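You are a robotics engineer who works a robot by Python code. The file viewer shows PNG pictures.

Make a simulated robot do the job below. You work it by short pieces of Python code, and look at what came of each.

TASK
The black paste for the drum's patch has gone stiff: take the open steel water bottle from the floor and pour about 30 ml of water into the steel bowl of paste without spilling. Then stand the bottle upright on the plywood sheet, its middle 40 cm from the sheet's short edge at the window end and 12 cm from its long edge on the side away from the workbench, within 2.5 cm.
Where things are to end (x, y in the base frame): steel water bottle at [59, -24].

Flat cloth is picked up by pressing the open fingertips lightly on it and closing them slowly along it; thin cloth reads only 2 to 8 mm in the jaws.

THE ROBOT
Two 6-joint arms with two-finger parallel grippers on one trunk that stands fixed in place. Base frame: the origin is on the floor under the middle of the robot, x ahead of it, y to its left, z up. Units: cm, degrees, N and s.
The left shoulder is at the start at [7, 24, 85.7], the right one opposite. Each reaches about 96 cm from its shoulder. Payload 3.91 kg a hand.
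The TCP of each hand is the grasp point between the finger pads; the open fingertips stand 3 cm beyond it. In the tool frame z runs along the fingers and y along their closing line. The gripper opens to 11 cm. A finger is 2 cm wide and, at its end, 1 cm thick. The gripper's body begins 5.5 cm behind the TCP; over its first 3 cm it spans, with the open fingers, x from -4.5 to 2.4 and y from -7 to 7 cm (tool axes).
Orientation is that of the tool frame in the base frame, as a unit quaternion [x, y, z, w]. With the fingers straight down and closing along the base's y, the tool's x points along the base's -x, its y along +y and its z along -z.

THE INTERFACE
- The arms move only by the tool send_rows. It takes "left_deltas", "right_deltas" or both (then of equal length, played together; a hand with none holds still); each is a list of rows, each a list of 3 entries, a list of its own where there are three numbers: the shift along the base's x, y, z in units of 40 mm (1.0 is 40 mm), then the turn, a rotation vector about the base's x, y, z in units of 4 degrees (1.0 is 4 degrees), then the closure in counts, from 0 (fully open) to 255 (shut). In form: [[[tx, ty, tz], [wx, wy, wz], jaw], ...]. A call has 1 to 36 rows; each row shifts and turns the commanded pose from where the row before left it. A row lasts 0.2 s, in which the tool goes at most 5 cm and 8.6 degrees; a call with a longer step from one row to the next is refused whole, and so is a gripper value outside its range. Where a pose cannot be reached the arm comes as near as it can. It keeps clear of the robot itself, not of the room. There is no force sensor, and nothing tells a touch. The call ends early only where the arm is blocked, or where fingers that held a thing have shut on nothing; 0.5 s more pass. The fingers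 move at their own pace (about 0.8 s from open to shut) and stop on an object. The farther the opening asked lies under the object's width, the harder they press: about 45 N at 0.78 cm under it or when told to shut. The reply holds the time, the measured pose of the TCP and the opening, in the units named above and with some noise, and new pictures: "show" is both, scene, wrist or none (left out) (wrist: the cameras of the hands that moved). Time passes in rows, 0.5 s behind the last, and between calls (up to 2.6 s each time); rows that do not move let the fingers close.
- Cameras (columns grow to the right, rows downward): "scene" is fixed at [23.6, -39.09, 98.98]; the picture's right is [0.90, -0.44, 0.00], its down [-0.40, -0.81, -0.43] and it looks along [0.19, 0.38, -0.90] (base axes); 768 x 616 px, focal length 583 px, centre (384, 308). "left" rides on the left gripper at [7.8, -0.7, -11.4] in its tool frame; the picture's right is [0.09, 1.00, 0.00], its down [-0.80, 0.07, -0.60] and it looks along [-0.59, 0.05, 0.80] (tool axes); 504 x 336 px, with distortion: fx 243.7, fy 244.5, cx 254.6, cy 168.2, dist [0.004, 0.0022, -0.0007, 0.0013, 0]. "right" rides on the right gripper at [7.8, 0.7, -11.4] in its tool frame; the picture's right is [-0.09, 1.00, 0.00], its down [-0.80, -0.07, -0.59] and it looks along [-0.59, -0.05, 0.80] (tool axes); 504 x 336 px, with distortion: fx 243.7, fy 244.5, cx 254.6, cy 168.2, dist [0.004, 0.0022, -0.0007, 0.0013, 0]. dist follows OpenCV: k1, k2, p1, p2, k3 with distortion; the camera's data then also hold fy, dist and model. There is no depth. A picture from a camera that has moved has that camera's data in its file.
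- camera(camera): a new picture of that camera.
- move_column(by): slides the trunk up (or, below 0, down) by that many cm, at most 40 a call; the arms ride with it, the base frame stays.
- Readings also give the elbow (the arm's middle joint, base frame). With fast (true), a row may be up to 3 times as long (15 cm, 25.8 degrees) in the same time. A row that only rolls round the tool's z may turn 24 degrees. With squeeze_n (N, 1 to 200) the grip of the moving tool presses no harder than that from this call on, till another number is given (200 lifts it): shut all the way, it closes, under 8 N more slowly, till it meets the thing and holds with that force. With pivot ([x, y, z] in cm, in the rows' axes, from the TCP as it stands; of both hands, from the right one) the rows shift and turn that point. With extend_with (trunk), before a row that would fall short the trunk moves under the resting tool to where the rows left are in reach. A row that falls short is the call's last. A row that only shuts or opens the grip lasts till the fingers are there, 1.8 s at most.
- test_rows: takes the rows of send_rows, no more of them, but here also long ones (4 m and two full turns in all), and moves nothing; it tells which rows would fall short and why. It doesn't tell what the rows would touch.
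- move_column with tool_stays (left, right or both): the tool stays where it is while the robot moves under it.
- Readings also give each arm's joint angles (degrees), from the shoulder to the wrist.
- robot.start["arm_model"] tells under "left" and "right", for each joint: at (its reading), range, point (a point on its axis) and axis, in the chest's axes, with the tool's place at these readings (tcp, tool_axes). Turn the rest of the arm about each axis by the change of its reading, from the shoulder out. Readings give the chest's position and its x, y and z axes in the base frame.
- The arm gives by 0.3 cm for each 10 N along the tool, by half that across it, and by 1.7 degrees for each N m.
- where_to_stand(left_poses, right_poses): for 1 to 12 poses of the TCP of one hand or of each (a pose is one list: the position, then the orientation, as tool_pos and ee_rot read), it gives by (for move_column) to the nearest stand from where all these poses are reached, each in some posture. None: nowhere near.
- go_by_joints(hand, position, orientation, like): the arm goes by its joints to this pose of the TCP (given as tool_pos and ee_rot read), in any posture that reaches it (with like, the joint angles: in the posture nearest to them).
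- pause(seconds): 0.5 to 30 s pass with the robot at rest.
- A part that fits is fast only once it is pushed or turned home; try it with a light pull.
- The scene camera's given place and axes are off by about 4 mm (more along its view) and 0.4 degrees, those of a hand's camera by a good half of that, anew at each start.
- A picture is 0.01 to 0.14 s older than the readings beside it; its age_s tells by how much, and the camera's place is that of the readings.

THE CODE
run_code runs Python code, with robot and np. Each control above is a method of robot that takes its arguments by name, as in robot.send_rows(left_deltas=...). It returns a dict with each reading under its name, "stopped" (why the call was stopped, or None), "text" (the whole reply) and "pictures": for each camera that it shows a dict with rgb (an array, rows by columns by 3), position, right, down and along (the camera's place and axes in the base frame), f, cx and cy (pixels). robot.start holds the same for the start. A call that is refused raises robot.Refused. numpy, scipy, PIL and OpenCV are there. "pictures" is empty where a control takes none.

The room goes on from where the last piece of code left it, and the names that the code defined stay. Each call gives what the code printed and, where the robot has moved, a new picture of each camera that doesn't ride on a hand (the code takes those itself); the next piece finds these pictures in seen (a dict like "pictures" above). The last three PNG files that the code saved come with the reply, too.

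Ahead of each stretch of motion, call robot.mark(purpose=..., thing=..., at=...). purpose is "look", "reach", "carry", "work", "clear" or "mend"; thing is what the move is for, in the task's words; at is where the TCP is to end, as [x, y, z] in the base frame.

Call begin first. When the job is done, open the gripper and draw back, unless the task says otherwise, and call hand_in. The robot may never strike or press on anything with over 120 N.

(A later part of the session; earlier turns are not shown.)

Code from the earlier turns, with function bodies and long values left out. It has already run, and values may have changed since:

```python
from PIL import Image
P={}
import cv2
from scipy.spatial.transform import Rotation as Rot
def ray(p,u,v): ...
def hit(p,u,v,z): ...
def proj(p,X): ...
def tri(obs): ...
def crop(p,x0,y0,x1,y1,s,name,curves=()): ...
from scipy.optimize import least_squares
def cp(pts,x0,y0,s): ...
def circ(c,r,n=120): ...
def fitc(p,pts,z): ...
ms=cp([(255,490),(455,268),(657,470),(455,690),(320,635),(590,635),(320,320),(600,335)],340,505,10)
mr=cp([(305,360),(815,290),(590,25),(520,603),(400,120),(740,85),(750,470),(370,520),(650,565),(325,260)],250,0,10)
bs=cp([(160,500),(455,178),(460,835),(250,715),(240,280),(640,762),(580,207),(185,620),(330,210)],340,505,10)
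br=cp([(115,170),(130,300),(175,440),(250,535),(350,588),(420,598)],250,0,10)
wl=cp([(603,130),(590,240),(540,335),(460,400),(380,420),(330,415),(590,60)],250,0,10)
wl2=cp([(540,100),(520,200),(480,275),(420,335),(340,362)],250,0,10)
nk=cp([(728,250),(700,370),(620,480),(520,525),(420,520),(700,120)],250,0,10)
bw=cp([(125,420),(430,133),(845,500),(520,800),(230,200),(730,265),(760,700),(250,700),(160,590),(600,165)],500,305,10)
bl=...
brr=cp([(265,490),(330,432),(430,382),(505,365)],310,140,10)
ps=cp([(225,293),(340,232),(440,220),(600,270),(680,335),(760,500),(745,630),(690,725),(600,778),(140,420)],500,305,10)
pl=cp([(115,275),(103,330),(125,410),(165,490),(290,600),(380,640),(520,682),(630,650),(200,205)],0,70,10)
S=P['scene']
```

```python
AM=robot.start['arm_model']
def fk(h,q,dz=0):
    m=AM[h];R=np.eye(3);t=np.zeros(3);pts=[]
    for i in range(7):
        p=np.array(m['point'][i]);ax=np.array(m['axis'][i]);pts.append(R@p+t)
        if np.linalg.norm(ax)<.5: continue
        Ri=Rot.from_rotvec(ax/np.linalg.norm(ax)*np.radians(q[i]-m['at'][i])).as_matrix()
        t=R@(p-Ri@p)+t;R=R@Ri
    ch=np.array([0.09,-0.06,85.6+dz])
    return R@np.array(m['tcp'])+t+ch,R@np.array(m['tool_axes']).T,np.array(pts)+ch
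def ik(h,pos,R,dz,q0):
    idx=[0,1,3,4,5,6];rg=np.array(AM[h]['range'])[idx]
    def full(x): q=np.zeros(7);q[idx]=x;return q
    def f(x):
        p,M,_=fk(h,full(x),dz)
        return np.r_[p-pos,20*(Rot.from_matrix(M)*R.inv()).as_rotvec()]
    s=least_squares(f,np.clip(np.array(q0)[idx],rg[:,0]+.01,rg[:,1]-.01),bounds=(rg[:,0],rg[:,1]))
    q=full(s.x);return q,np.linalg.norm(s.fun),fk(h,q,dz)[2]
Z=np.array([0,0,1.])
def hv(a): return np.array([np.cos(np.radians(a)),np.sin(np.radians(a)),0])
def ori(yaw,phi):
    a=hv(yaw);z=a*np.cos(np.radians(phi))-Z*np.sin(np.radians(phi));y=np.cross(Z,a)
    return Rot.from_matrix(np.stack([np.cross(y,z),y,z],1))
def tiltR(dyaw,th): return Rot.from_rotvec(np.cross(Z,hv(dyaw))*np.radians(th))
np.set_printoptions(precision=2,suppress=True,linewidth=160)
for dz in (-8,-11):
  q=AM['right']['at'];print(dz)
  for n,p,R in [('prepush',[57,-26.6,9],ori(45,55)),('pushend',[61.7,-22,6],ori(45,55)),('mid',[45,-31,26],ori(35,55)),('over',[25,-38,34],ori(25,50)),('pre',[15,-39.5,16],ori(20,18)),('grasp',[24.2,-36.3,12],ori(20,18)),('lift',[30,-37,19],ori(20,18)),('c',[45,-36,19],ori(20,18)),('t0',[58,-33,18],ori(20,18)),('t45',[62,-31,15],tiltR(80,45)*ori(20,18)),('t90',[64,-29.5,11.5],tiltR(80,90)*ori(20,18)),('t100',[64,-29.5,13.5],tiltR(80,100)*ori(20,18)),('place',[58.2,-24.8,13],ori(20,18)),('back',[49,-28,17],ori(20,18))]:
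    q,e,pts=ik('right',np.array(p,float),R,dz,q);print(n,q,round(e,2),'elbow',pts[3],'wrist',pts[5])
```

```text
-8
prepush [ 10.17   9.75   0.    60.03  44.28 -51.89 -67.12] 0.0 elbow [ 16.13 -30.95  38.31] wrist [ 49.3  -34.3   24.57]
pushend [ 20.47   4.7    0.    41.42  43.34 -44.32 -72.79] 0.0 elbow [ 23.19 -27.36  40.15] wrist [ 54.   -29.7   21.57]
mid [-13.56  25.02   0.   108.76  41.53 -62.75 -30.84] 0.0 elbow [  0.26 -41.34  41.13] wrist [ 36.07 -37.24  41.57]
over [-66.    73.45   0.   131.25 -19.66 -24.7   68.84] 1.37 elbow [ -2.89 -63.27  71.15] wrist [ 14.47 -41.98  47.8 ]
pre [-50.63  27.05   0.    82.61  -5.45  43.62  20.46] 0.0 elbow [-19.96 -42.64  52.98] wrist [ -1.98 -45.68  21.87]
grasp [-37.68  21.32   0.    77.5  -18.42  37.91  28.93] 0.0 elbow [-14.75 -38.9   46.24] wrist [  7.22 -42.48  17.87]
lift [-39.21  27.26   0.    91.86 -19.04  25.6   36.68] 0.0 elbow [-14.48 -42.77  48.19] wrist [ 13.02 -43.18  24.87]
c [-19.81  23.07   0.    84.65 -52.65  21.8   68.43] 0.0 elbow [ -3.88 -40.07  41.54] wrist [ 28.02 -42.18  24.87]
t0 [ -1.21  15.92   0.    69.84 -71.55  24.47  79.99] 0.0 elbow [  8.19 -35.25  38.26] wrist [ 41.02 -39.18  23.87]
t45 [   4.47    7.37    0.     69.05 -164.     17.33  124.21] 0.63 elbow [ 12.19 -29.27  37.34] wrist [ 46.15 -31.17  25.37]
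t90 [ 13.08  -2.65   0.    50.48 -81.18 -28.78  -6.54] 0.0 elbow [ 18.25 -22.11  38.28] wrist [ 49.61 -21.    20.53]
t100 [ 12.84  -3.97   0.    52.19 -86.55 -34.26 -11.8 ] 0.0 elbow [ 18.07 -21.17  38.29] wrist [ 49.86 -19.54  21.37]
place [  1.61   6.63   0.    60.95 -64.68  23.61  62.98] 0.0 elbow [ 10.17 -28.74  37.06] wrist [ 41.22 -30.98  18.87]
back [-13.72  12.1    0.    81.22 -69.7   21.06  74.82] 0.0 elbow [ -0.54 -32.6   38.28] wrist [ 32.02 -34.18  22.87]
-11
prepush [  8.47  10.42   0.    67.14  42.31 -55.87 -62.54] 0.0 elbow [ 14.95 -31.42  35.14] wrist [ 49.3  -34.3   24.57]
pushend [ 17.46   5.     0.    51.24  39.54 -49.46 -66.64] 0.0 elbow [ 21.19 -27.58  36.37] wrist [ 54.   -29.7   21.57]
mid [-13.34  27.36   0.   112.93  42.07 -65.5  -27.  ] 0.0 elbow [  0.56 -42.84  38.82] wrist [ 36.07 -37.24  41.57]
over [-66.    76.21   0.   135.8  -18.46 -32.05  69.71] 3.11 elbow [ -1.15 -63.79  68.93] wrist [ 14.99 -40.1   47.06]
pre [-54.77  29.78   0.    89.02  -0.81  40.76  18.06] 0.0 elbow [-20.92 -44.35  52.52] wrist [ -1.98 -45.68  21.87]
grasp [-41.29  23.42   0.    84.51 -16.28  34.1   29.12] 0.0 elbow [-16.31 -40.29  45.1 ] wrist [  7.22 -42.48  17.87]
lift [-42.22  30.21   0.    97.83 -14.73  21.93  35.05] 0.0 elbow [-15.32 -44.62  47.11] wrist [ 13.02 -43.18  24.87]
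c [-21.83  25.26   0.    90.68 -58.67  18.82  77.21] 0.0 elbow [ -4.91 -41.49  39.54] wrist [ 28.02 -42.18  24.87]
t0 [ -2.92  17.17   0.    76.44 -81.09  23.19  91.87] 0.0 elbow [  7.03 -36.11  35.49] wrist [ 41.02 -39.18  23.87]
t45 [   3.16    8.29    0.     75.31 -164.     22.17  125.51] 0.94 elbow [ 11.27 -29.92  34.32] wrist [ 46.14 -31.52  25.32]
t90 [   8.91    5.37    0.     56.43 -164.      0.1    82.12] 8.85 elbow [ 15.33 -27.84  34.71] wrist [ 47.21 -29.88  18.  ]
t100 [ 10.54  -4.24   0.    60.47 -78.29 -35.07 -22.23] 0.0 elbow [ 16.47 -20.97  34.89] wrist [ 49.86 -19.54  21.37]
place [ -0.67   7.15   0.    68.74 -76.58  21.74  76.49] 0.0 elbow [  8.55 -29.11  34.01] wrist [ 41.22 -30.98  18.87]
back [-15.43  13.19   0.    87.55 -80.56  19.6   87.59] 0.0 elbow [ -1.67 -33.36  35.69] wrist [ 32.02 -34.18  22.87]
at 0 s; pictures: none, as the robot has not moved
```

```python
from scipy.interpolate import CubicSpline
from scipy.spatial.transform import RotationSpline
def path(wps,n,ease=(1,1)):
    ps=np.array([w[0] for w in wps],float);Rs=Rot.concatenate([w[1] for w in wps])
    d=[max(np.linalg.norm(ps[i+1]-ps[i])/4,np.degrees((Rs[i+1]*Rs[i].inv()).magnitude())/7,1e-3) for i in range(len(ps)-1)]
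    s=np.r_[0,np.cumsum(d)];s/=s[-1]
    cs=CubicSpline(s,ps,bc_type='natural');rs=RotationSpline(s,Rs)
    t=np.linspace(0,1,401);v=np.ones_like(t);k=.3
    if ease[0]: v*=np.sin(np.clip(t/k,0,1)*np.pi/2)**1.5
    if ease[1]: v*=np.sin(np.clip((1-t)/k,0,1)*np.pi/2)**1.5
    c=np.cumsum(v);c=(c-c[0])/(c[-1]-c[0]);u=np.interp(np.arange(1,n+1)/n,t,c)
    return [(cs(x),rs(x)) for x in u]
CMD={'right':(np.array([28.56,-41.01,38.91]),Rot.from_quat([0,1,.001,-.001])),'left':(np.array([47.33,23.99,38.9]),Rot.from_quat([.001,1,.001,-.001]))}
def rows(h,poses,jaw):
    p0,R0=CMD[h];out=[];jaw=np.broadcast_to(jaw,len(poses))
    for (p,R),j in zip(poses,jaw):
        out.append([((p-p0)/4).tolist(),(np.degrees((R*R0.inv()).as_rotvec())/4).tolist(),int(round(j))]);p0,R0=p,R
    return out
def go(right=None,rj=0,left=None,lj=0,show='wrist',**kw):
    global last
    a={}
    if right is not None:a['right_deltas']=rows('right',right,rj)
    if left is not None:a['left_deltas']=rows('left',left,lj)
    if show: a['show']=show
    r=robot.send_rows(**a,**kw);last=r
    for h,ps in (('right',right),('left',left)):
        if ps is None: continue
        m=(np.array(r[h+'_tool_pos']),Rot.from_quat(r[h+'_ee_rot']))
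        CMD[h]=ps[-1] if not r['stopped'] else m
        print(h,'t',r['time'],'pos',m[0],'err',m[0]-ps[-1][0],'rot err',np.degrees((m[1]*ps[-1][1].inv()).as_rotvec()),'w',r[h+'_gripper_width'],'q',r[h+'_joint angles'])
    if r['stopped']: print('STOPPED',r['text'])
    return r
def chk(h,poses,dz,q,every=2):
    for i,(p,R) in enumerate(poses):
        q,e,pts=ik(h,p,R,dz,q)
        if i%every==0 or i==len(poses)-1: print(i,p,q.round(0),round(e,2),'elb',pts[3].round(0),'wr',pts[5].round(0))
    return q
q=AM['right']['at']
p1=path([CMD['right'],([43,-34,32],ori(22,72)),([57,-26.6,18],ori(45,55))],14)
q=chk('right',p1,0,q,4)
print('to bottle')
q=chk('right',path([([61.7,-22,6],ori(45,55)),([55,-29,11],ori(46,52)),([40,-45,19],ori(60,35)),([26,-49,17],ori(70,22)),([22,-45,14],ori(70,18)),([24.7,-36.8,11.5],ori(70,18))],24),-9,q,3)
print('carry')
q=chk('right',path([([24.7,-36.8,11.5],ori(70,18)),([27,-37.5,17.5],ori(70,18)),([42,-37,20],ori(55,18)),([58,-33,19],ori(35,18)),([63,-31,16],tiltR(85,45)*ori(35,18)),([65,-30,11.5],tiltR(85,90)*ori(35,18))],36),-9,q,2)
print(robot.test_rows(right_deltas=rows('right',p1,np.linspace(0,140,14)))['text'])
```

```text
0 [ 28.86 -40.86  38.79] [-29.  51.   0. 125.  43. -85.  26.] 0.0 elb [ -4. -56.  62.] wr [ 29. -41.  58.]
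4 [ 38.59 -36.18  34.61] [-16.  29.   0. 115.  29. -84.  -3.] 0.0 elb [ -1. -44.  51.] wr [ 35. -37.  53.]
8 [ 49.6  -30.59  26.36] [ -3.  15.   0.  92.  30. -67. -35.] 0.0 elb [  7. -35.  46.] wr [ 43. -35.  43.]
12 [ 56.8  -26.71  18.24] [  9.  10.   0.  64.  43. -54. -64.] 0.0 elb [ 15. -31.  46.] wr [ 49. -34.  34.]
13 [ 57.  -26.6  18. ] [ 10.  10.   0.  63.  44. -53. -66.] 0.0 elb [ 16. -31.  46.] wr [ 49. -34.  34.]
to bottle
0 [ 61.6  -22.1    6.07] [ 19.   5.   0.  45.  42. -46. -70.] 0.0 elb [ 22. -28.  39.] wr [ 54. -30.  22.]
3 [ 58.96 -24.75   8.  ] [ 13.   8.   0.  56.  44. -51. -68.] 0.0 elb [ 18. -30.  38.] wr [ 51. -33.  23.]
6 [ 53.22 -31.12  12.42] [  2.  17.   0.  73.  55. -56. -68.] 0.0 elb [ 11. -36.  38.] wr [ 45. -40.  27.]
9 [ 46.85 -38.82  16.84] [ -7.  31.   0.  79.  81. -56. -81.] 0.0 elb [  5. -45.  42.] wr [ 38. -50.  30.]
12 [ 38.5  -46.02  19.15] [ -16.   43.    0.   74.  112.  -62. -106.] 0.0 elb [  1. -52.  47.] wr [ 31. -60.  30.]
15 [ 27.87 -49.46  17.78] [ -22.   45.    0.   63.  127.  -78. -128.] 0.0 elb [ -2. -53.  49.] wr [ 22. -66.  25.]
18 [ 21.88 -43.28  13.24] [ -25.   37.    0.   60.  126.  -81. -136.] 0.0 elb [ -5. -48.  46.] wr [ 16. -60.  19.]
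21 [ 24.26 -37.56  11.67] [ -23.   31.    0.   64.  120.  -77. -133.] 0.0 elb [ -5. -45.  44.] wr [ 18. -55.  18.]
23 [ 24.7 -36.8  11.5] [ -23.   31.    0.   64.  119.  -76. -132.] 0.0 elb [ -5. -45.  43.] wr [ 19. -54.  17.]
carry
0 [ 24.72 -36.81  11.59] [ -23.   31.    0.   64.  119.  -76. -132.] 0.0 elb [ -5. -45.  43.] wr [ 19. -54.  17.]
2 [ 25.01 -36.94  12.73] [ -24.   32.    0.   67.  120.  -75. -130.] 0.0 elb [ -5. -46.  44.] wr [ 19. -54.  19.]
4 [ 25.88 -37.26  15.49] [ -26.   34.    0.   73.  122.  -73. -127.] 0.0 elb [ -6. -47.  45.] wr [ 20. -54.  21.]
6 [ 28.34 -37.64  18.74] [ -27.   38.    0.   79.  124.  -70. -122.] 0.0 elb [ -6. -49.  47.] wr [ 22. -55.  25.]
8 [ 33.81 -37.72  20.26] [ -23.   37.    0.   80.  123.  -65. -116.] 0.0 elb [ -4. -49.  46.] wr [ 26. -54.  26.]
10 [ 41.46 -37.08  20.04] [ -15.   33.    0.   77.  120.  -59. -110.] 0.0 elb [  0. -46.  43.] wr [ 31. -52.  26.]
12 [ 49.1  -35.59  19.58] [  -7.   27.    0.   73.  115.  -52. -104.] 0.0 elb [  4. -43.  40.] wr [ 37. -49.  25.]
14 [ 55.52 -33.8   19.21] [  -1.   22.    0.   69.  110.  -44. -100.] 0.0 elb [  8. -40.  39.] wr [ 41. -45.  25.]
16 [ 59.86 -32.38  18.74] [  4.  18.   0.  67. 100. -37. -96.] 0.0 elb [ 11. -37.  38.] wr [ 45. -42.  25.]
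18 [ 62.06 -31.59  18.09] [  6.  16.   0.  68.  83. -33. -90.] 0.0 elb [ 13. -35.  38.] wr [ 47. -40.  26.]
20 [ 62.84 -31.21  17.26] [  7.  14.   0.  70.  60. -32. -81.] 0.0 elb [ 14. -34.  37.] wr [ 48. -37.  28.]
22 [ 62.98 -31.04  16.3 ] [  7.  11.   0.  72.  38. -32. -75.] 0.0 elb [ 14. -32.  37.] wr [ 49. -35.  28.]
24 [ 63.16 -30.87  15.23] [  7.   8.   0.  72.  17. -33. -69.] 0.0 elb [ 14. -30.  37.] wr [ 49. -32.  28.]
26 [ 63.59 -30.63  14.09] [  9.   5.   0.  69.  -2. -32. -64.] 0.0 elb [ 15. -28.  37.] wr [ 50. -29.  27.]
28 [ 64.13 -30.38  13.03] [ 10.   2.   0.  65. -20. -31. -57.] 0.0 elb [ 16. -26.  37.] wr [ 51. -26.  26.]
30 [ 64.59 -30.18  12.21] [ 12.   0.   0.  61. -36. -30. -49.] 0.0 elb [ 17. -24.  37.] wr [ 51. -24.  24.]
32 [ 64.88 -30.05  11.7 ] [ 13.  -1.   0.  58. -45. -30. -44.] 0.0 elb [ 18. -24.  37.] wr [ 52. -23.  24.]
34 [ 64.99 -30.    11.51] [ 14.  -1.   0.  56. -49. -30. -42.] 0.0 elb [ 19. -23.  37.] wr [ 52. -23.  23.]
35 [ 65.  -30.   11.5] [ 14.  -1.   0.  56. -49. -30. -42.] 0.0 elb [ 19. -23.  37.] wr [ 52. -23.  23.]
every row is in reach
at 0 s; pictures: scene
```

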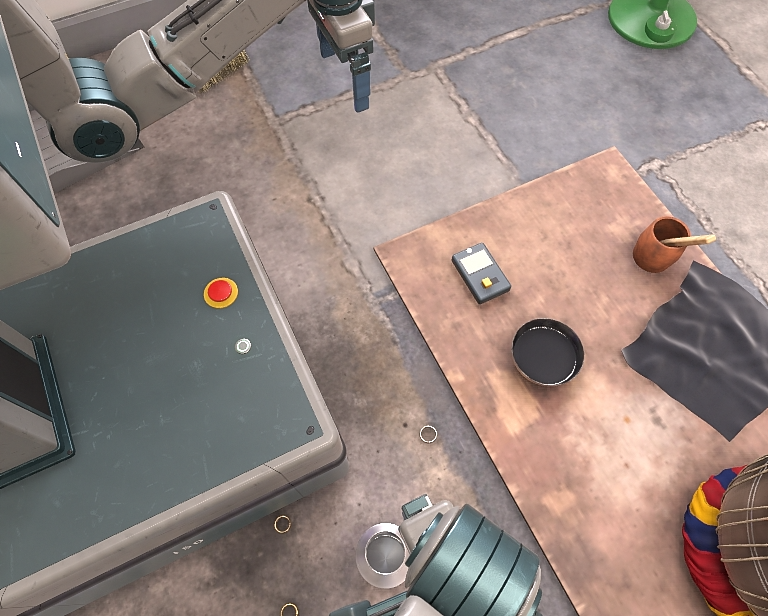

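```python
A=np.array([25,24,-37.57+85.6]);B_=np.array([47.35,24,-27.58+85.6]);ax=(B_-A)/np.linalg.norm(B_-A)
for u,v in [(140,130),(194,99),(250,52),(305,0),(100,161),(140,30)]:
    d=ray(S,u,v);n=np.cross(d,ax);n/=np.linalg.norm(n);print((u,v),round(n@(A-S['position']),1))
def clear(poses,dz,q):
    out=[]
    M=circ([25,-36,24],2.5,24)
    for p,R in poses:
        q,e,pts=ik('right',p,R,dz,q)
        w=pts[5];a=pts[4]-w;a/=np.linalg.norm(a)
        t=np.clip((M-w)@a,0,38);out.append(np.linalg.norm(M-w-t[:,None]*a,axis=1).min())
    return np.array(out).round(1),q
for dz in (-9,-7,-6):
    q=[10,10,0,63,44,-53,-66]
    print(dz,clear([([57,-26.6,10],ori(45,55)),([58.3,-25.3,6],ori(45,55)),([61.7,-22,6],ori(45,55))],dz,q))
    print(clear(path([([61.7,-22,6],ori(45,55)),([56.5,-27.5,13],ori(46,53)),([41,-44,21],ori(60,35)),([26,-49,17],ori(70,22))],18),dz,q))
```

```text
(140, 130) -4.3
(194, 99) -5.4
(250, 52) -5.2
(305, 0) -4.6
(100, 161) -4.1
(140, 30) 3.9
-9 (array([ 7.8,  8. , 11.3]), array([ 19.32,   4.8 ,   0.  ,  44.98,  41.87, -46.11, -70.49]))
(array([11.1, 10.5,  9.5,  8.5,  8.3,  9. , 10.4, 12.8, 15.7, 18.3, 20.5, 22.1, 23.4, 24.6, 25.6, 26.3, 26.7, 26.8]), array([ -23.24,   43.82,    0.  ,   61.43,  127.61,  -80.1 , -130.89]))
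-7 (array([ 9.1,  9.6, 13.2]), array([ 21.83,   4.6 ,   0.  ,  37.45,  45.13, -42.44, -75.45]))
(array([13. , 12.2, 11. , 10. ,  9.5,  9.9, 11.2, 13.2, 15.8, 18.3, 20.4, 22. , 23.2, 24.4, 25.4, 26.1, 26.5, 26.5]), array([ -19.96,   41.49,    0.  ,   56.22,  124.75,  -82.31, -132.76]))
-6 (array([ 9.7, 10.5, 14.4]), array([ 23.48,   4.5 ,   0.  ,  32.87,  47.36, -40.41, -78.64]))
(array([14.1, 13.2, 11.9, 10.7, 10.1, 10.4, 11.5, 13.5, 15.9, 18.3, 20.3, 21.9, 23.2, 24.3, 25.2, 25.9, 26.3, 26.4]), array([ -18.25,   40.4 ,    0.  ,   53.39,  123.34,  -83.41, -133.88]))
at 0 s; pictures: none, as the robot has not moved
```

```python
robot.mark(purpose='reach',thing='steel bowl of paste',at=[57,-26.6,10])
p1=path([CMD['right'],([43,-34,32],ori(22,72)),([57,-26.6,17],ori(45,55))],15)
r=go(right=p1,rj=np.linspace(10,140,15))
R1=r['pictures']['right']
r=robot.move_column(by=-7);print(r['text'])
for h in CMD: CMD[h]=(np.array(r[h+'_tool_pos']),Rot.from_quat(r[h+'_ee_rot']))
def cam(c): return robot.camera(camera=c)['pictures'][c]
def show(p,name,s=2,curves=()): crop(p,0,0,p['rgb'].shape[1],p['rgb'].shape[0],s,name,curves)
R2=cam('right')
show(R1,'a.png',2,[circ([64.6,-19,5.6],6.15)]);show(R2,'b.png',2,[circ([64.6,-19,5.6],6.15)])
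```

```text
right t 4.2 pos [ 57.08 -26.64  17.03] err [ 0.08 -0.04  0.03] rot err [-0.14  0.03 -0.02] w 5.02 q [9.9, 9.8, 0.0, 61.2, 43.7, -52.1, -66.3]
time: 5.6
left_tool_pos: [47.31, 24.06, 31.89]
left_ee_rot: [0.001, 1.0, 0.001, 0.0]
left_gripper_width: 11.0
left_joint angles: [6.5, 0.0, 0.0, 107.7, -0.1, -114.2, 0.0]
left_elbow: [13.49, 24.0, 37.95]
right_tool_pos: [57.02, -26.64, 10.14]
right_ee_rot: [-0.365, 0.881, 0.114, 0.277]
right_gripper_width: 5.02
right_joint angles: [9.8, 9.9, 0.0, 61.4, 43.7, -52.2, -66.3]
right_elbow: [15.79, -30.87, 39.26]
trunk travel left (down, up): [-28.2, 65.8]
chest position: [0.23, -0.04, 78.59]
chest axes: [[1.0, 0.0, -0.0021], [0.0, 1.0, 0.0003], [0.0021, -0.0003, 1.0]]
at 6 s; pictures: scene, a.png, b.png
```

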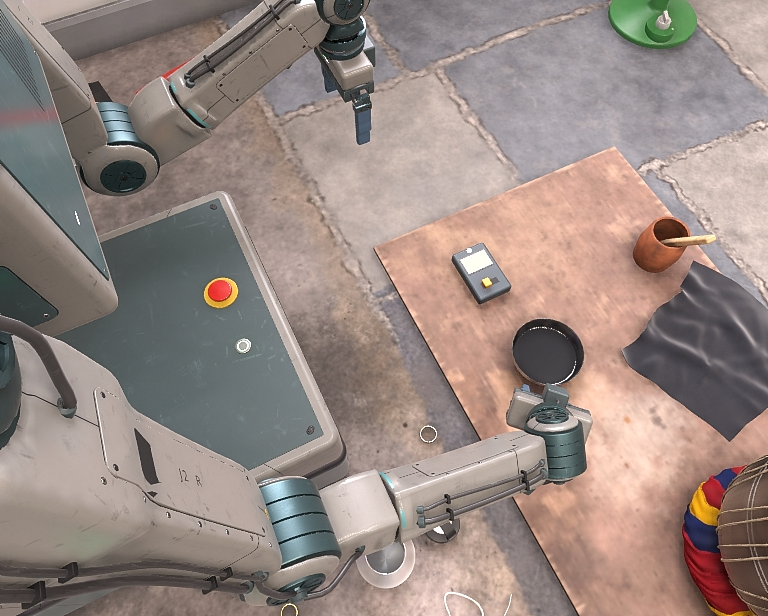

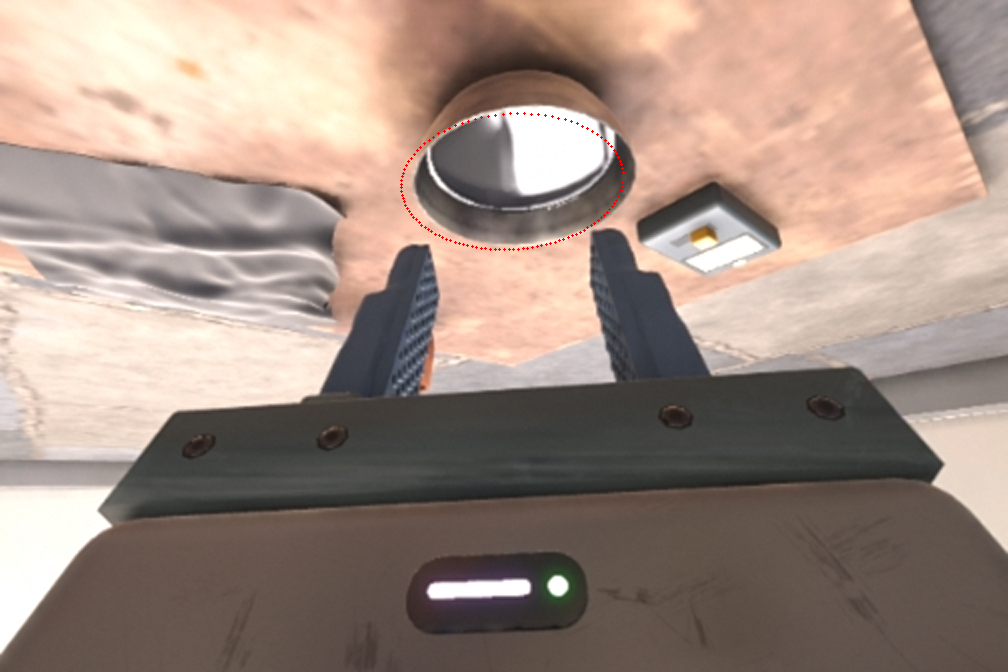

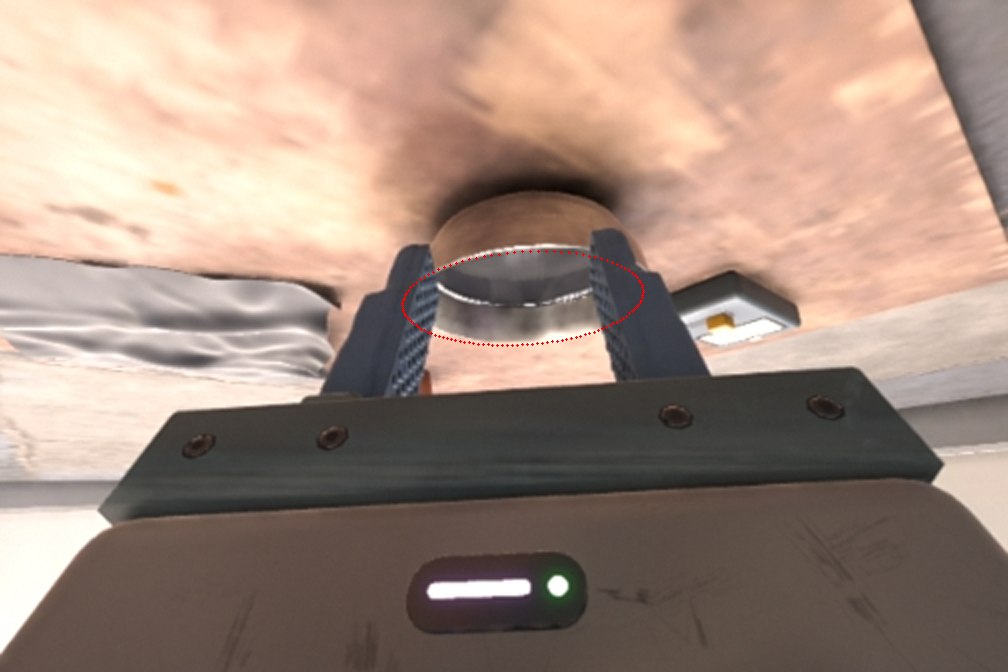

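```python
crop(R1,200,25,325,130,8,'a.png');crop(R2,200,85,325,185,8,'b.png')
print(R1['position'],R2['position'])
```

```text
[ 47.32 -35.12  21.98] [ 47.32 -35.33  15.17]
at 6 s; pictures: a.png, b.png
```

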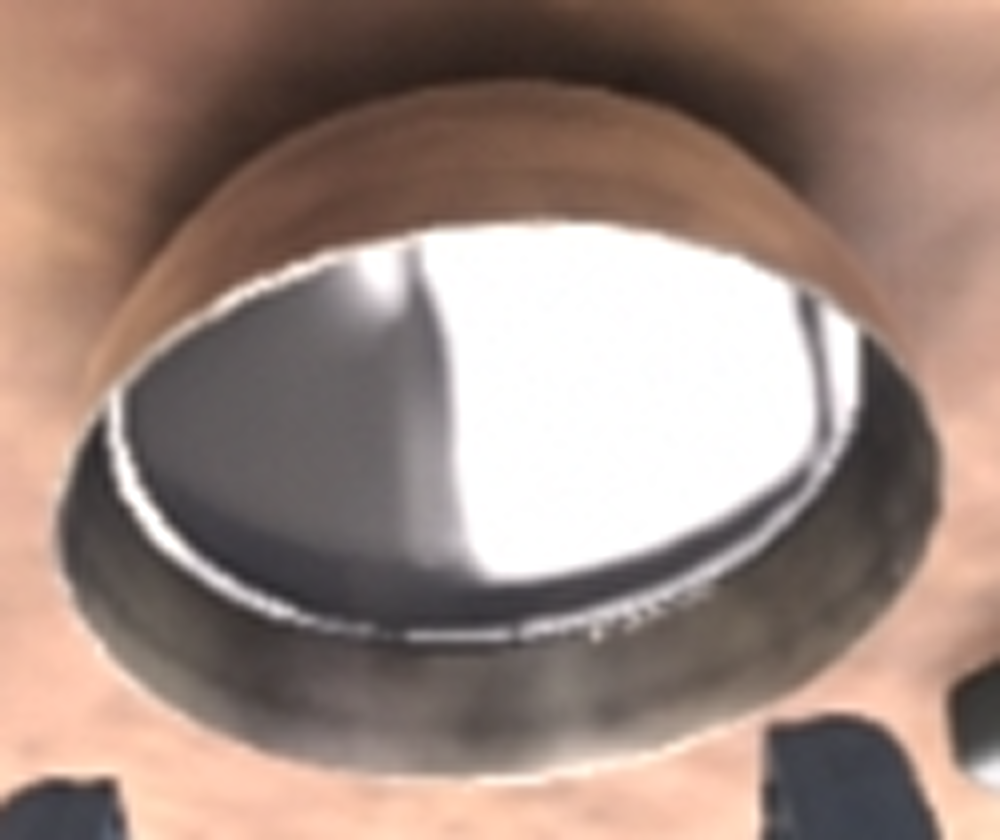

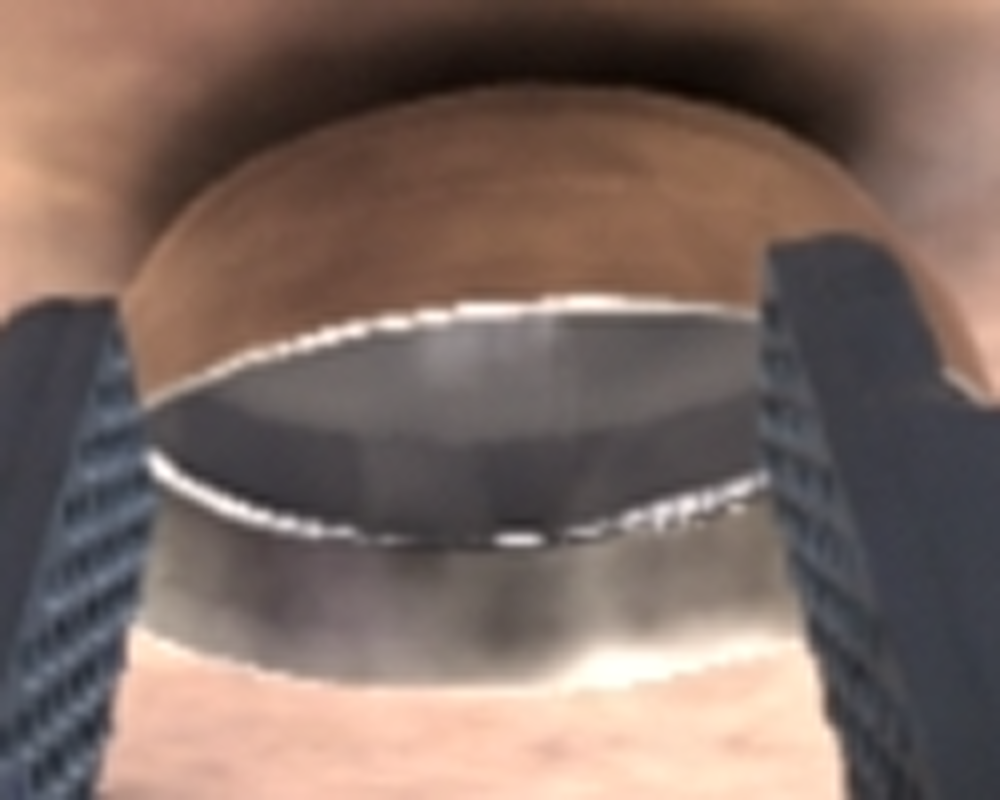

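```python
def fit3(obs,x0):
    def f(q):
        o=[]
        for p,pts in obs:
            c=proj(p,circ(q[:3],q[3],2000))
            cen=c.mean(0)
            for a in pts:
                i=np.argmin(np.linalg.norm(c-a,axis=1));t=c[(i+1)%2000]-c[i-1];n=np.array([-t[1],t[0]])/np.linalg.norm(t)
                o.append(n@(a-c[i]))
        return np.array(o)
    s=least_squares(f,x0);return s.x,np.sqrt(np.mean(s.fun**2)).round(2)
r1=cp([(56,530),(120,385),(250,292),(400,238),(560,222),(720,252),(860,322),(941,470),(880,610),(700,730),(450,777),(250,745),(110,650)],200,25,8)
r2=cp([(160,400),(300,340),(460,308),(600,300),(740,312),(960,380),(140,630),(280,675),(430,688),(760,655)],200,85,8)
print('rim',fit3([(R1,r1),(R2,r2)],[64.6,-19,5.6,6.1]))
print('rim all',fit3([(R1,r1),(R2,r2),(S,bw),(P['left'],bl)],[64.6,-19,5.6,6.1]))
q1=cp([(106,420),(135,520),(200,582),(290,622),(450,645),(600,632),(720,585),(800,510),(860,400),(862,340)],200,25,8)
q2=cp([(160,478),(240,520),(330,542),(440,550),(520,548),(650,530),(750,498)],200,85,8)
print('paste',fit3([(R1,q1),(R2,q2)],[64.6,-19,3,5.5]))
for z in (2.6,2.8,3,3.2,3.4): print(z,fitc(R1,q1,z),fitc(R2,q2,z))
for z in (5,5.2,5.4,5.6): print(z,fitc(R1,r1,z),fitc(R2,r2,z))
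print('spot on the plywood',tri([(R1,94,33.5),(R2,82.5,93.5),(S,627,419)]))
print('corner',tri([(R1,493,97),(S,374,248),(P['left'],210,36)]))
for z in (.6,.9,1.2): print(z,hit(R1,493,97,z),hit(R1,456,0,z),hit(R2,456,0,z),hit(R2,503,105,z),hit(R1,94,33.5,z),hit(R2,82.5,93.5,z))
```

```text
rim (array([ 63.8 , -18.87,   5.59,   6.02]), np.float64(0.51))
rim all (array([ 64.24, -18.77,   5.41,   6.13]), np.float64(1.48))
paste (array([ 63.8 , -18.98,   3.61,   5.33]), np.float64(0.47))
2.6 (array([ 64.69, -18.07,   5.61]), np.float64(0.143)) (array([ 65.43, -17.73,   5.71]), np.float64(0.039))
2.8 (array([ 64.51, -18.24,   5.55]), np.float64(0.142)) (array([ 65.14, -18.01,   5.62]), np.float64(0.039))
3 (array([ 64.33, -18.42,   5.49]), np.float64(0.14)) (array([ 64.85, -18.29,   5.53]), np.float64(0.038))
3.2 (array([ 64.15, -18.59,   5.44]), np.float64(0.139)) (array([ 64.56, -18.57,   5.44]), np.float64(0.038))
3.4 (array([ 63.97, -18.77,   5.38]), np.float64(0.137)) (array([ 64.27, -18.85,   5.35]), np.float64(0.037))
5 (array([ 64.36, -18.28,   6.21]), np.float64(0.077)) (array([ 64.91, -17.87,   6.5 ]), np.float64(0.125))
5.2 (array([ 64.16, -18.48,   6.13]), np.float64(0.076)) (array([ 64.56, -18.22,   6.37]), np.float64(0.122))
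5.4 (array([ 63.96, -18.68,   6.06]), np.float64(0.075)) (array([ 64.22, -18.56,   6.24]), np.float64(0.12))
5.6 (array([ 63.76, -18.87,   5.99]), np.float64(0.074)) (array([ 63.87, -18.9 ,   6.11]), np.float64(0.117))
spot on the plywood (array([ 72.2 , -34.42,   0.26]), [np.float64(0.2951742053370451), np.float64(0.13242133673827042), np.float64(0.2880196091567386)])
corner (array([47.53, 15.47,  0.7 ]), [np.float64(0.3985660581416326), np.float64(0.6462424699248248), np.float64(0.38478480397049125)])
0.6 [47.2  16.29  0.6 ] [47.07 -8.99  0.6 ] [ 47.17 -17.53   0.6 ] [46.81  2.97  0.6 ] [ 71.56 -34.2    0.6 ] [ 71.88 -34.39   0.6 ]
0.9 [47.2  15.57  0.9 ] [47.07 -9.36  0.9 ] [ 47.18 -17.89   0.9 ] [46.83  2.18  0.9 ] [ 71.22 -34.21   0.9 ] [ 71.37 -34.41   0.9 ]
1.2 [47.2  14.85  1.2 ] [47.07 -9.73  1.2 ] [ 47.18 -18.26   1.2 ] [46.84  1.39  1.2 ] [ 70.88 -34.22   1.2 ] [ 70.87 -34.43   1.2 ]
at 6 s; pictures: none, as the robot has not moved
```

```python
u=hv(45);B0=np.array([64.0,-18.75,0]);Rp=ori(45,55)
a=B0-8.3*u+6*Z;b=B0-4.1*u+6*Z
robot.mark(purpose='work',thing='steel bowl of paste',at=b.round(1).tolist())
pa=path([CMD['right'],(B0-9.7*u+7*Z,Rp),(a,Rp)],7,ease=(1,0))
pb=path([(a,Rp),(b,Rp)],12,ease=(0,1))
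print(np.array([p for p,_ in pa+pb]))
r=go(right=pa+pb,rj=140)
R3=r['pictures']['right'];show(R3,'a.png',2,[circ(B0+3.5*u+5.45*Z,6.05)])
```

```text
[[ 56.99 -26.59   9.92]
 [ 56.91 -26.43   9.19]
 [ 56.86 -26.21   8.36]
 [ 56.93 -25.94   7.6 ]
 [ 57.17 -25.58   6.95]
 [ 57.6  -25.12   6.44]
 [ 58.13 -24.62   6.  ]
 [ 58.42 -24.33   6.  ]
 [ 58.7  -24.05   6.  ]
 [ 58.99 -23.76   6.  ]
 [ 59.27 -23.48   6.  ]
 [ 59.56 -23.19   6.  ]
 [ 59.85 -22.9    6.  ]
 [ 60.13 -22.62   6.  ]
 [ 60.42 -22.33   6.  ]
 [ 60.7  -22.05   6.  ]
 [ 60.94 -21.81   6.  ]
 [ 61.07 -21.68   6.  ]
 [ 61.1  -21.65   6.  ]]
right t 9.5 pos [ 61.13 -21.57   6.07] err [0.03 0.08 0.07] rot err [ 0.19 -0.3  -0.24] w 5.02 q [20.0, 4.5, 0.0, 40.9, 44.5, -43.0, -74.1]
at 9 s; pictures: scene, a.png
```

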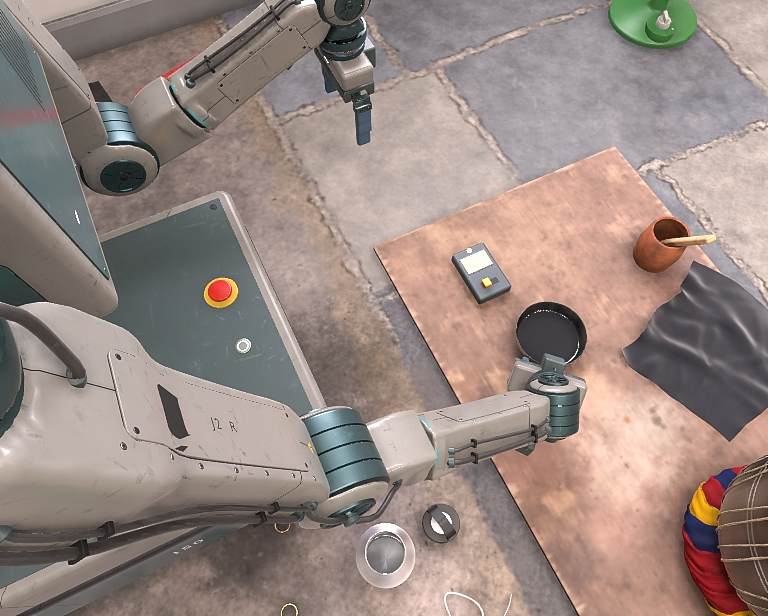

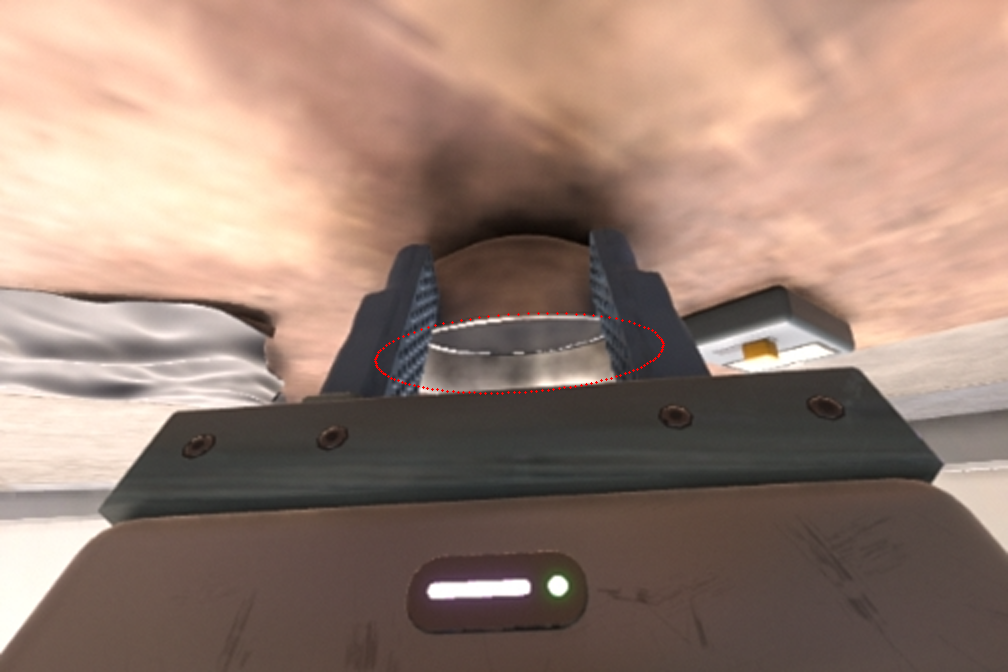

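```python
S1=seen['scene']
c0=np.array([*fitc(S,bw,5.45)[0][:2],5.45]);print(c0)
crop(S1,500,285,600,385,10,'a.png',[circ(c0+3.5*u,6.12)])
crop(S1,340,505,440,605,10,'b.png')
```

```text
[ 64.61 -19.13   5.45]
at 9 s; pictures: a.png, b.png
```

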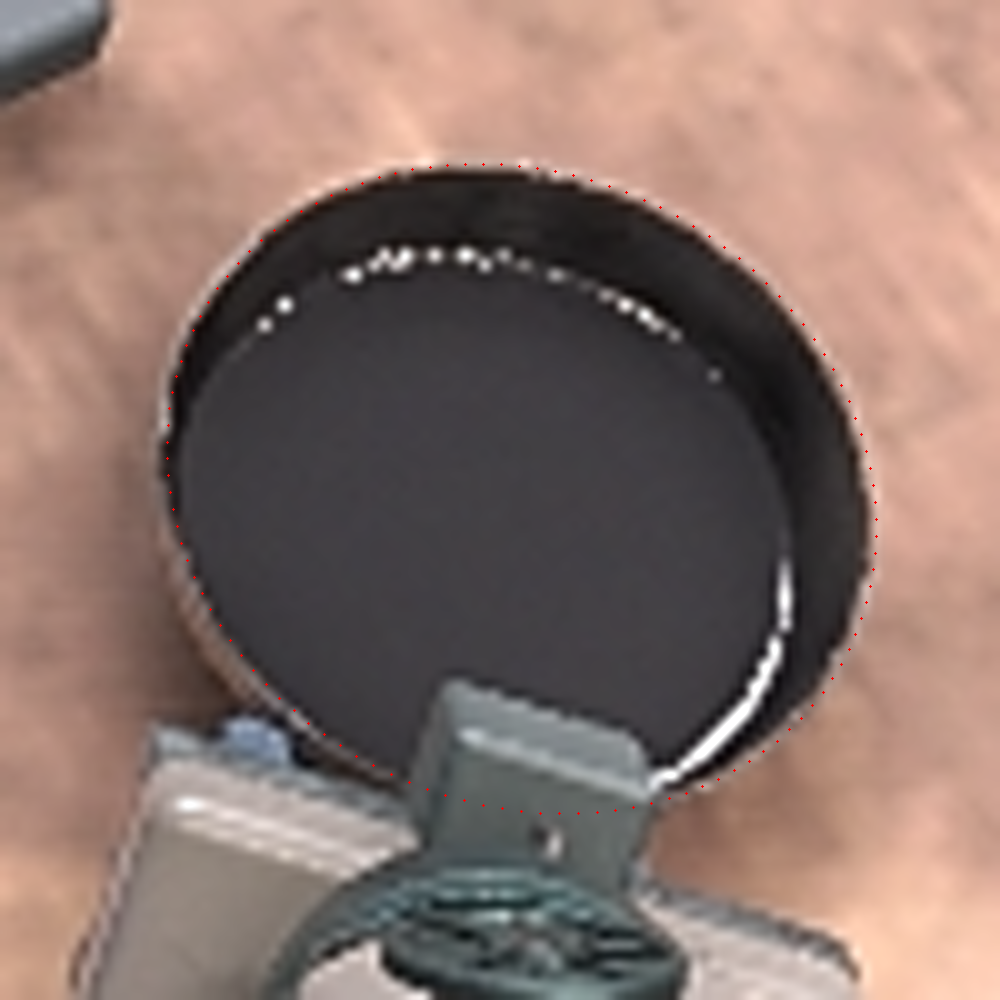

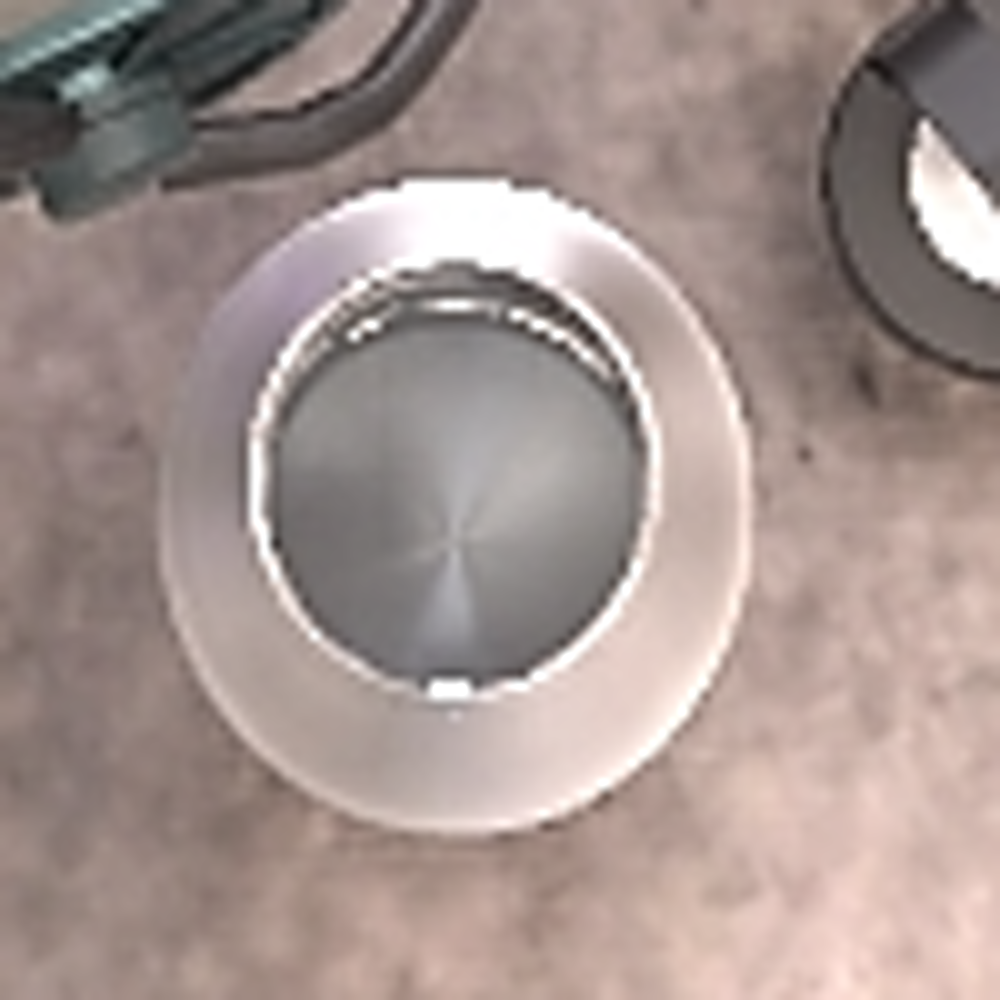

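```python
B1=B0+3.45*u
BO=np.array([24.8,-35.9,0]);GY=78;ga=hv(GY);Rg=ori(GY,18)
pre=BO-11.5*ga+20*Z
p2=path([CMD['right'],([56,-27.5,13.5],ori(46,53)),([42,-43,22],ori(62,36)),([31,-48.3,22],ori(73,24)),(pre,Rg)],20)
q=last['right_joint angles'];print(clear(p2,-7,q)[0])
hp=np.array([[x,y,z] for x in(-1,1) for y in(-6.5,6.5) for z in (3,0,-5)]+[[x,y,-5.5] for x in(-4.5,2.4) for y in(-7,0,7)]+[[10,0,-11]])
print([round(np.linalg.norm((p+R.apply(hp))[:,:2]-BO[:2],axis=1).min()-3.75,1) for p,R in p2])
jw=np.clip(np.linspace(180,-60,20),0,140)
t=robot.test_rows(right_deltas=rows('right',p2,jw))['text'];print(t)
if t.startswith('every'):
    robot.mark(purpose='reach',thing='steel water bottle',at=(BO-.8*ga+11.5*Z).round(1).tolist())
    r=go(right=p2,rj=jw)
    R4=cam('right');show(R4,'a.png',2,[circ(BO+24*Z,2.4),circ(BO+19*Z,3.7),circ(BO+12*Z,3.7)])
```

```text
[12.6 12.  11.  10.1  9.5  9.7 10.6 12.1 14.3 16.9 19.4 21.8 24.  25.6 26.6 26.9 26.9 26.9 26.9 26.9]
[np.float64(22.5), np.float64(22.0), np.float64(21.1), np.float64(19.8), np.float64(18.2), np.float64(16.8), np.float64(15.8), np.float64(13.9), np.float64(11.4), np.float64(9.5), np.float64(8.5), np.float64(7.4), np.float64(5.6), np.float64(4.1), np.float64(3.8), np.float64(4.3), np.float64(5.3), np.float64(6.2), np.float64(6.7), np.float64(6.8)]
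every row is in reach
right t 13.9 pos [ 22.31 -47.09  19.94] err [-0.1   0.06 -0.06] rot err [ 0.02  0.11 -0.16] w 10.89 q [-26.0, 44.0, 0.0, 63.8, 126.6, -86.6, -134.1]
at 14 s; pictures: scene, a.png
```

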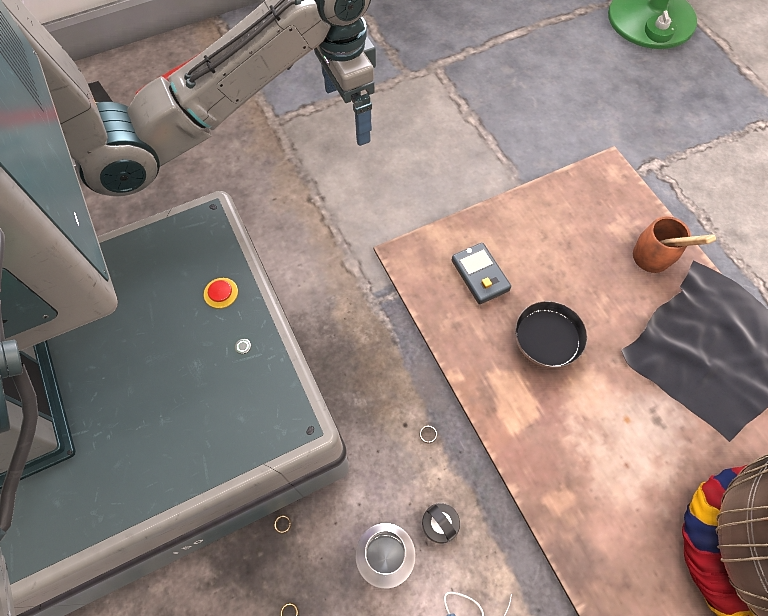

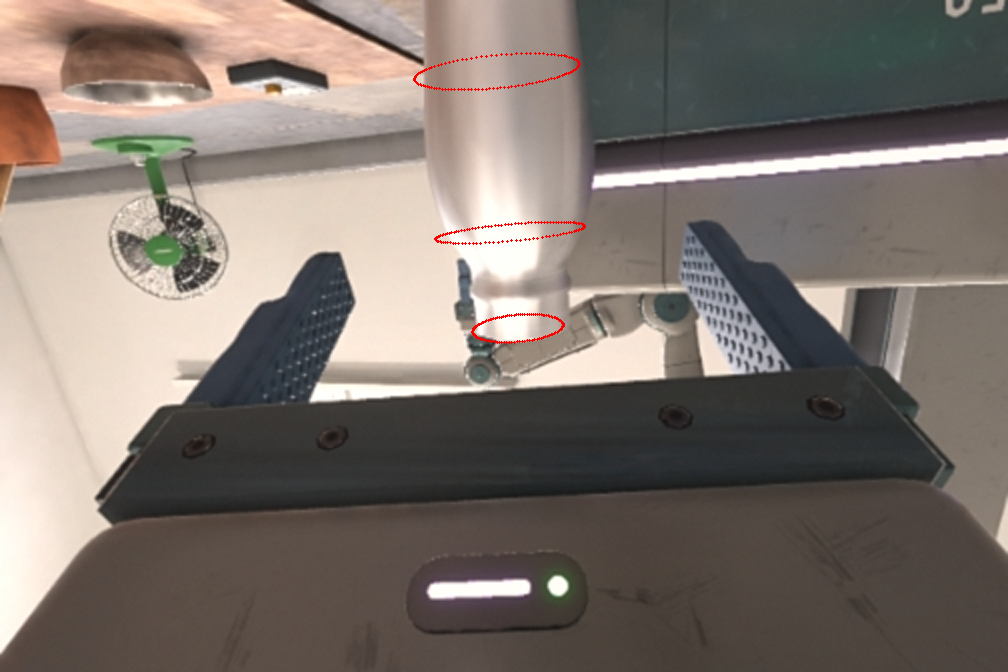

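```python
def avg(c,n=4):
    ps=[cam(c) for _ in range(n)];p=dict(ps[0]);p['rgb']=np.mean([x['rgb'] for x in ps],0).round().astype(np.uint8)
    for k in ('position','right','down','along'): p[k]=np.mean([x[k] for x in ps],0)
    return p
R4=avg('right');S2=avg('scene')
def rect(p,C,name,z0=0,z1=26,w=6,s=40):
    d=C-p['position'];d[2]=0;d/=np.linalg.norm(d);e=np.cross(d,Z)
    xs=np.arange(-w,w,1/s);zs=np.arange(z1,z0,-1/s)
    X=C+xs[None,:,None]*e+zs[:,None,None]*Z
    m=proj(p,X.reshape(-1,3)).reshape(len(zs),len(xs),2).astype(np.float32)
    im=cv2.remap(p['rgb'],m[...,0],m[...,1],cv2.INTER_CUBIC);raw=im.copy()
    for z in range(z0,z1):
        for x in range(-w,w): cv2.circle(im,(int((x+w)*s),int((z1-z)*s)),1,(255,0,0),-1)
        cv2.putText(im,str(z),(2,int((z1-z)*s)),0,.5,(255,255,0))
    Image.fromarray(im).save(name);return raw,xs,zs,e
raw,xs,zs,e=rect(R4,BO,'a.png',z0=8,s=60);print(e)
g=cv2.GaussianBlur(raw.astype(float),(0,0),3);gx=np.linalg.norm(np.gradient(g,axis=1),axis=2)
for z in np.arange(9,24.1,1):
    i=np.argmin(abs(zs-z));L=(xs<-2)&(xs>-4.6);Rr=(xs>1.7)&(xs<4)
    l=xs[L][gx[i,L].argmax()];rr=xs[Rr][gx[i,Rr].argmax()];print(z,round(l,2),round(rr,2),'c',round((l+rr)/2,2),'r',round((rr-l)/2,2))
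crop(R4,20,0,120,60,10,'b.png',[circ(B1+5.45*Z,6.05)])
```

```text
[ 0.97 -0.25  0.  ]
9.0 -4.58 2.88 c -0.85 r 3.73
10.0 -3.67 3.03 c -0.32 r 3.35
11.0 -3.78 4.0 c 0.11 r 3.89
12.0 -3.48 3.32 c -0.08 r 3.4
13.0 -3.7 3.47 c -0.12 r 3.58
14.0 -3.7 3.62 c -0.04 r 3.66
15.0 -3.67 3.67 c -0.0 r 3.67
16.0 -3.62 3.7 c 0.04 r 3.66
17.0 -4.22 3.27 c -0.48 r 3.74
18.0 -3.43 3.32 c -0.06 r 3.37
19.0 -3.23 3.05 c -0.09 r 3.14
20.0 -3.17 2.57 c -0.3 r 2.87
21.0 -2.32 2.17 c -0.08 r 2.24
22.0 -2.93 2.87 c -0.03 r 2.9
23.0 -2.8 3.2 c 0.2 r 3.0
24.0 -4.4 2.18 c -1.11 r 3.29
at 14 s; pictures: a.png, b.png
```

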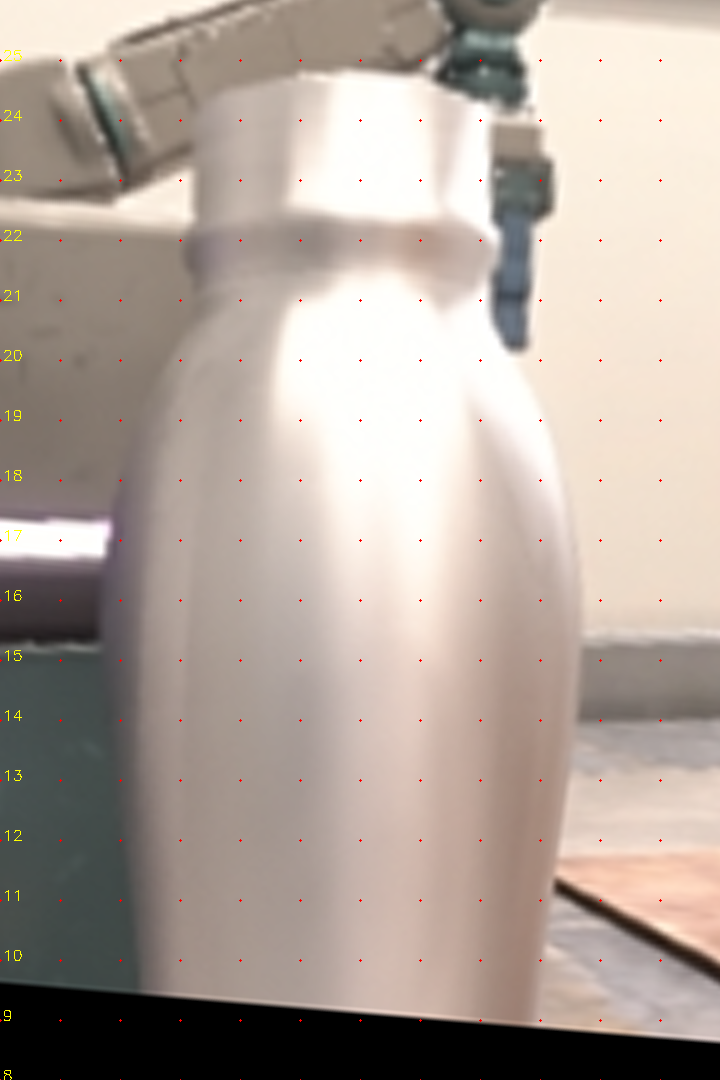

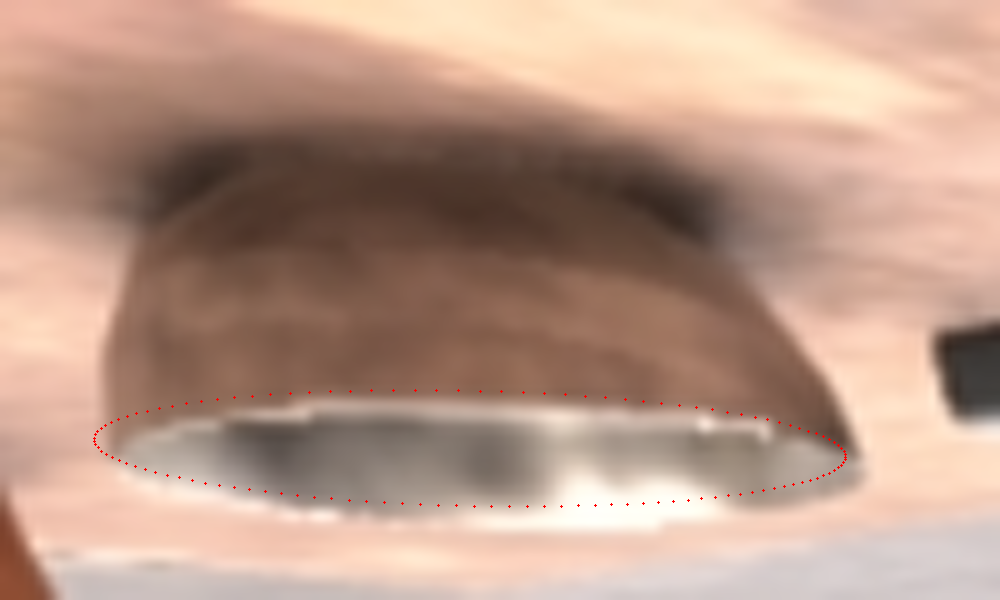

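```python
BO=np.array([24.5,-35.87,0]);zt=Rg.apply([0,0,1])
G=BO+9.0*Z-1.2*zt
p3=path([CMD['right'],(G-5*ga+3.8*Z,Rg),(G,Rg)],11)
print([round(((BO-(p+R.apply([-4.5,0,-5.5])))@ga)-3.93,1) for p,R in p3])
robot.mark(purpose='reach',thing='steel water bottle',at=G.round(1).tolist())
r=go(right=p3,rj=0,show=None)
R5=avg('right');show(R5,'b.png',2)
raw,xs,zs,e=rect(R5,BO,'a.png',z0=0,z1=14,s=60);print(e,R5['position'])
```

```text
[np.float64(11.2), np.float64(10.7), np.float64(9.7), np.float64(8.7), np.float64(7.5), np.float64(6.2), np.float64(4.8), np.float64(3.4), np.float64(2.0), np.float64(1.2), np.float64(1.1)]
right t 16.4 pos [ 24.25 -37.16   9.22] err [-0.01 -0.17 -0.15] rot err [ 0.59 -0.05 -0.03] w 10.89 q [-13.4, 27.7, 0.0, 48.8, 109.7, -86.6, -139.6]
[ 0.96 -0.26  0.  ] [ 20.7  -49.83   5.36]
at 16 s; pictures: scene, b.png, a.png
```

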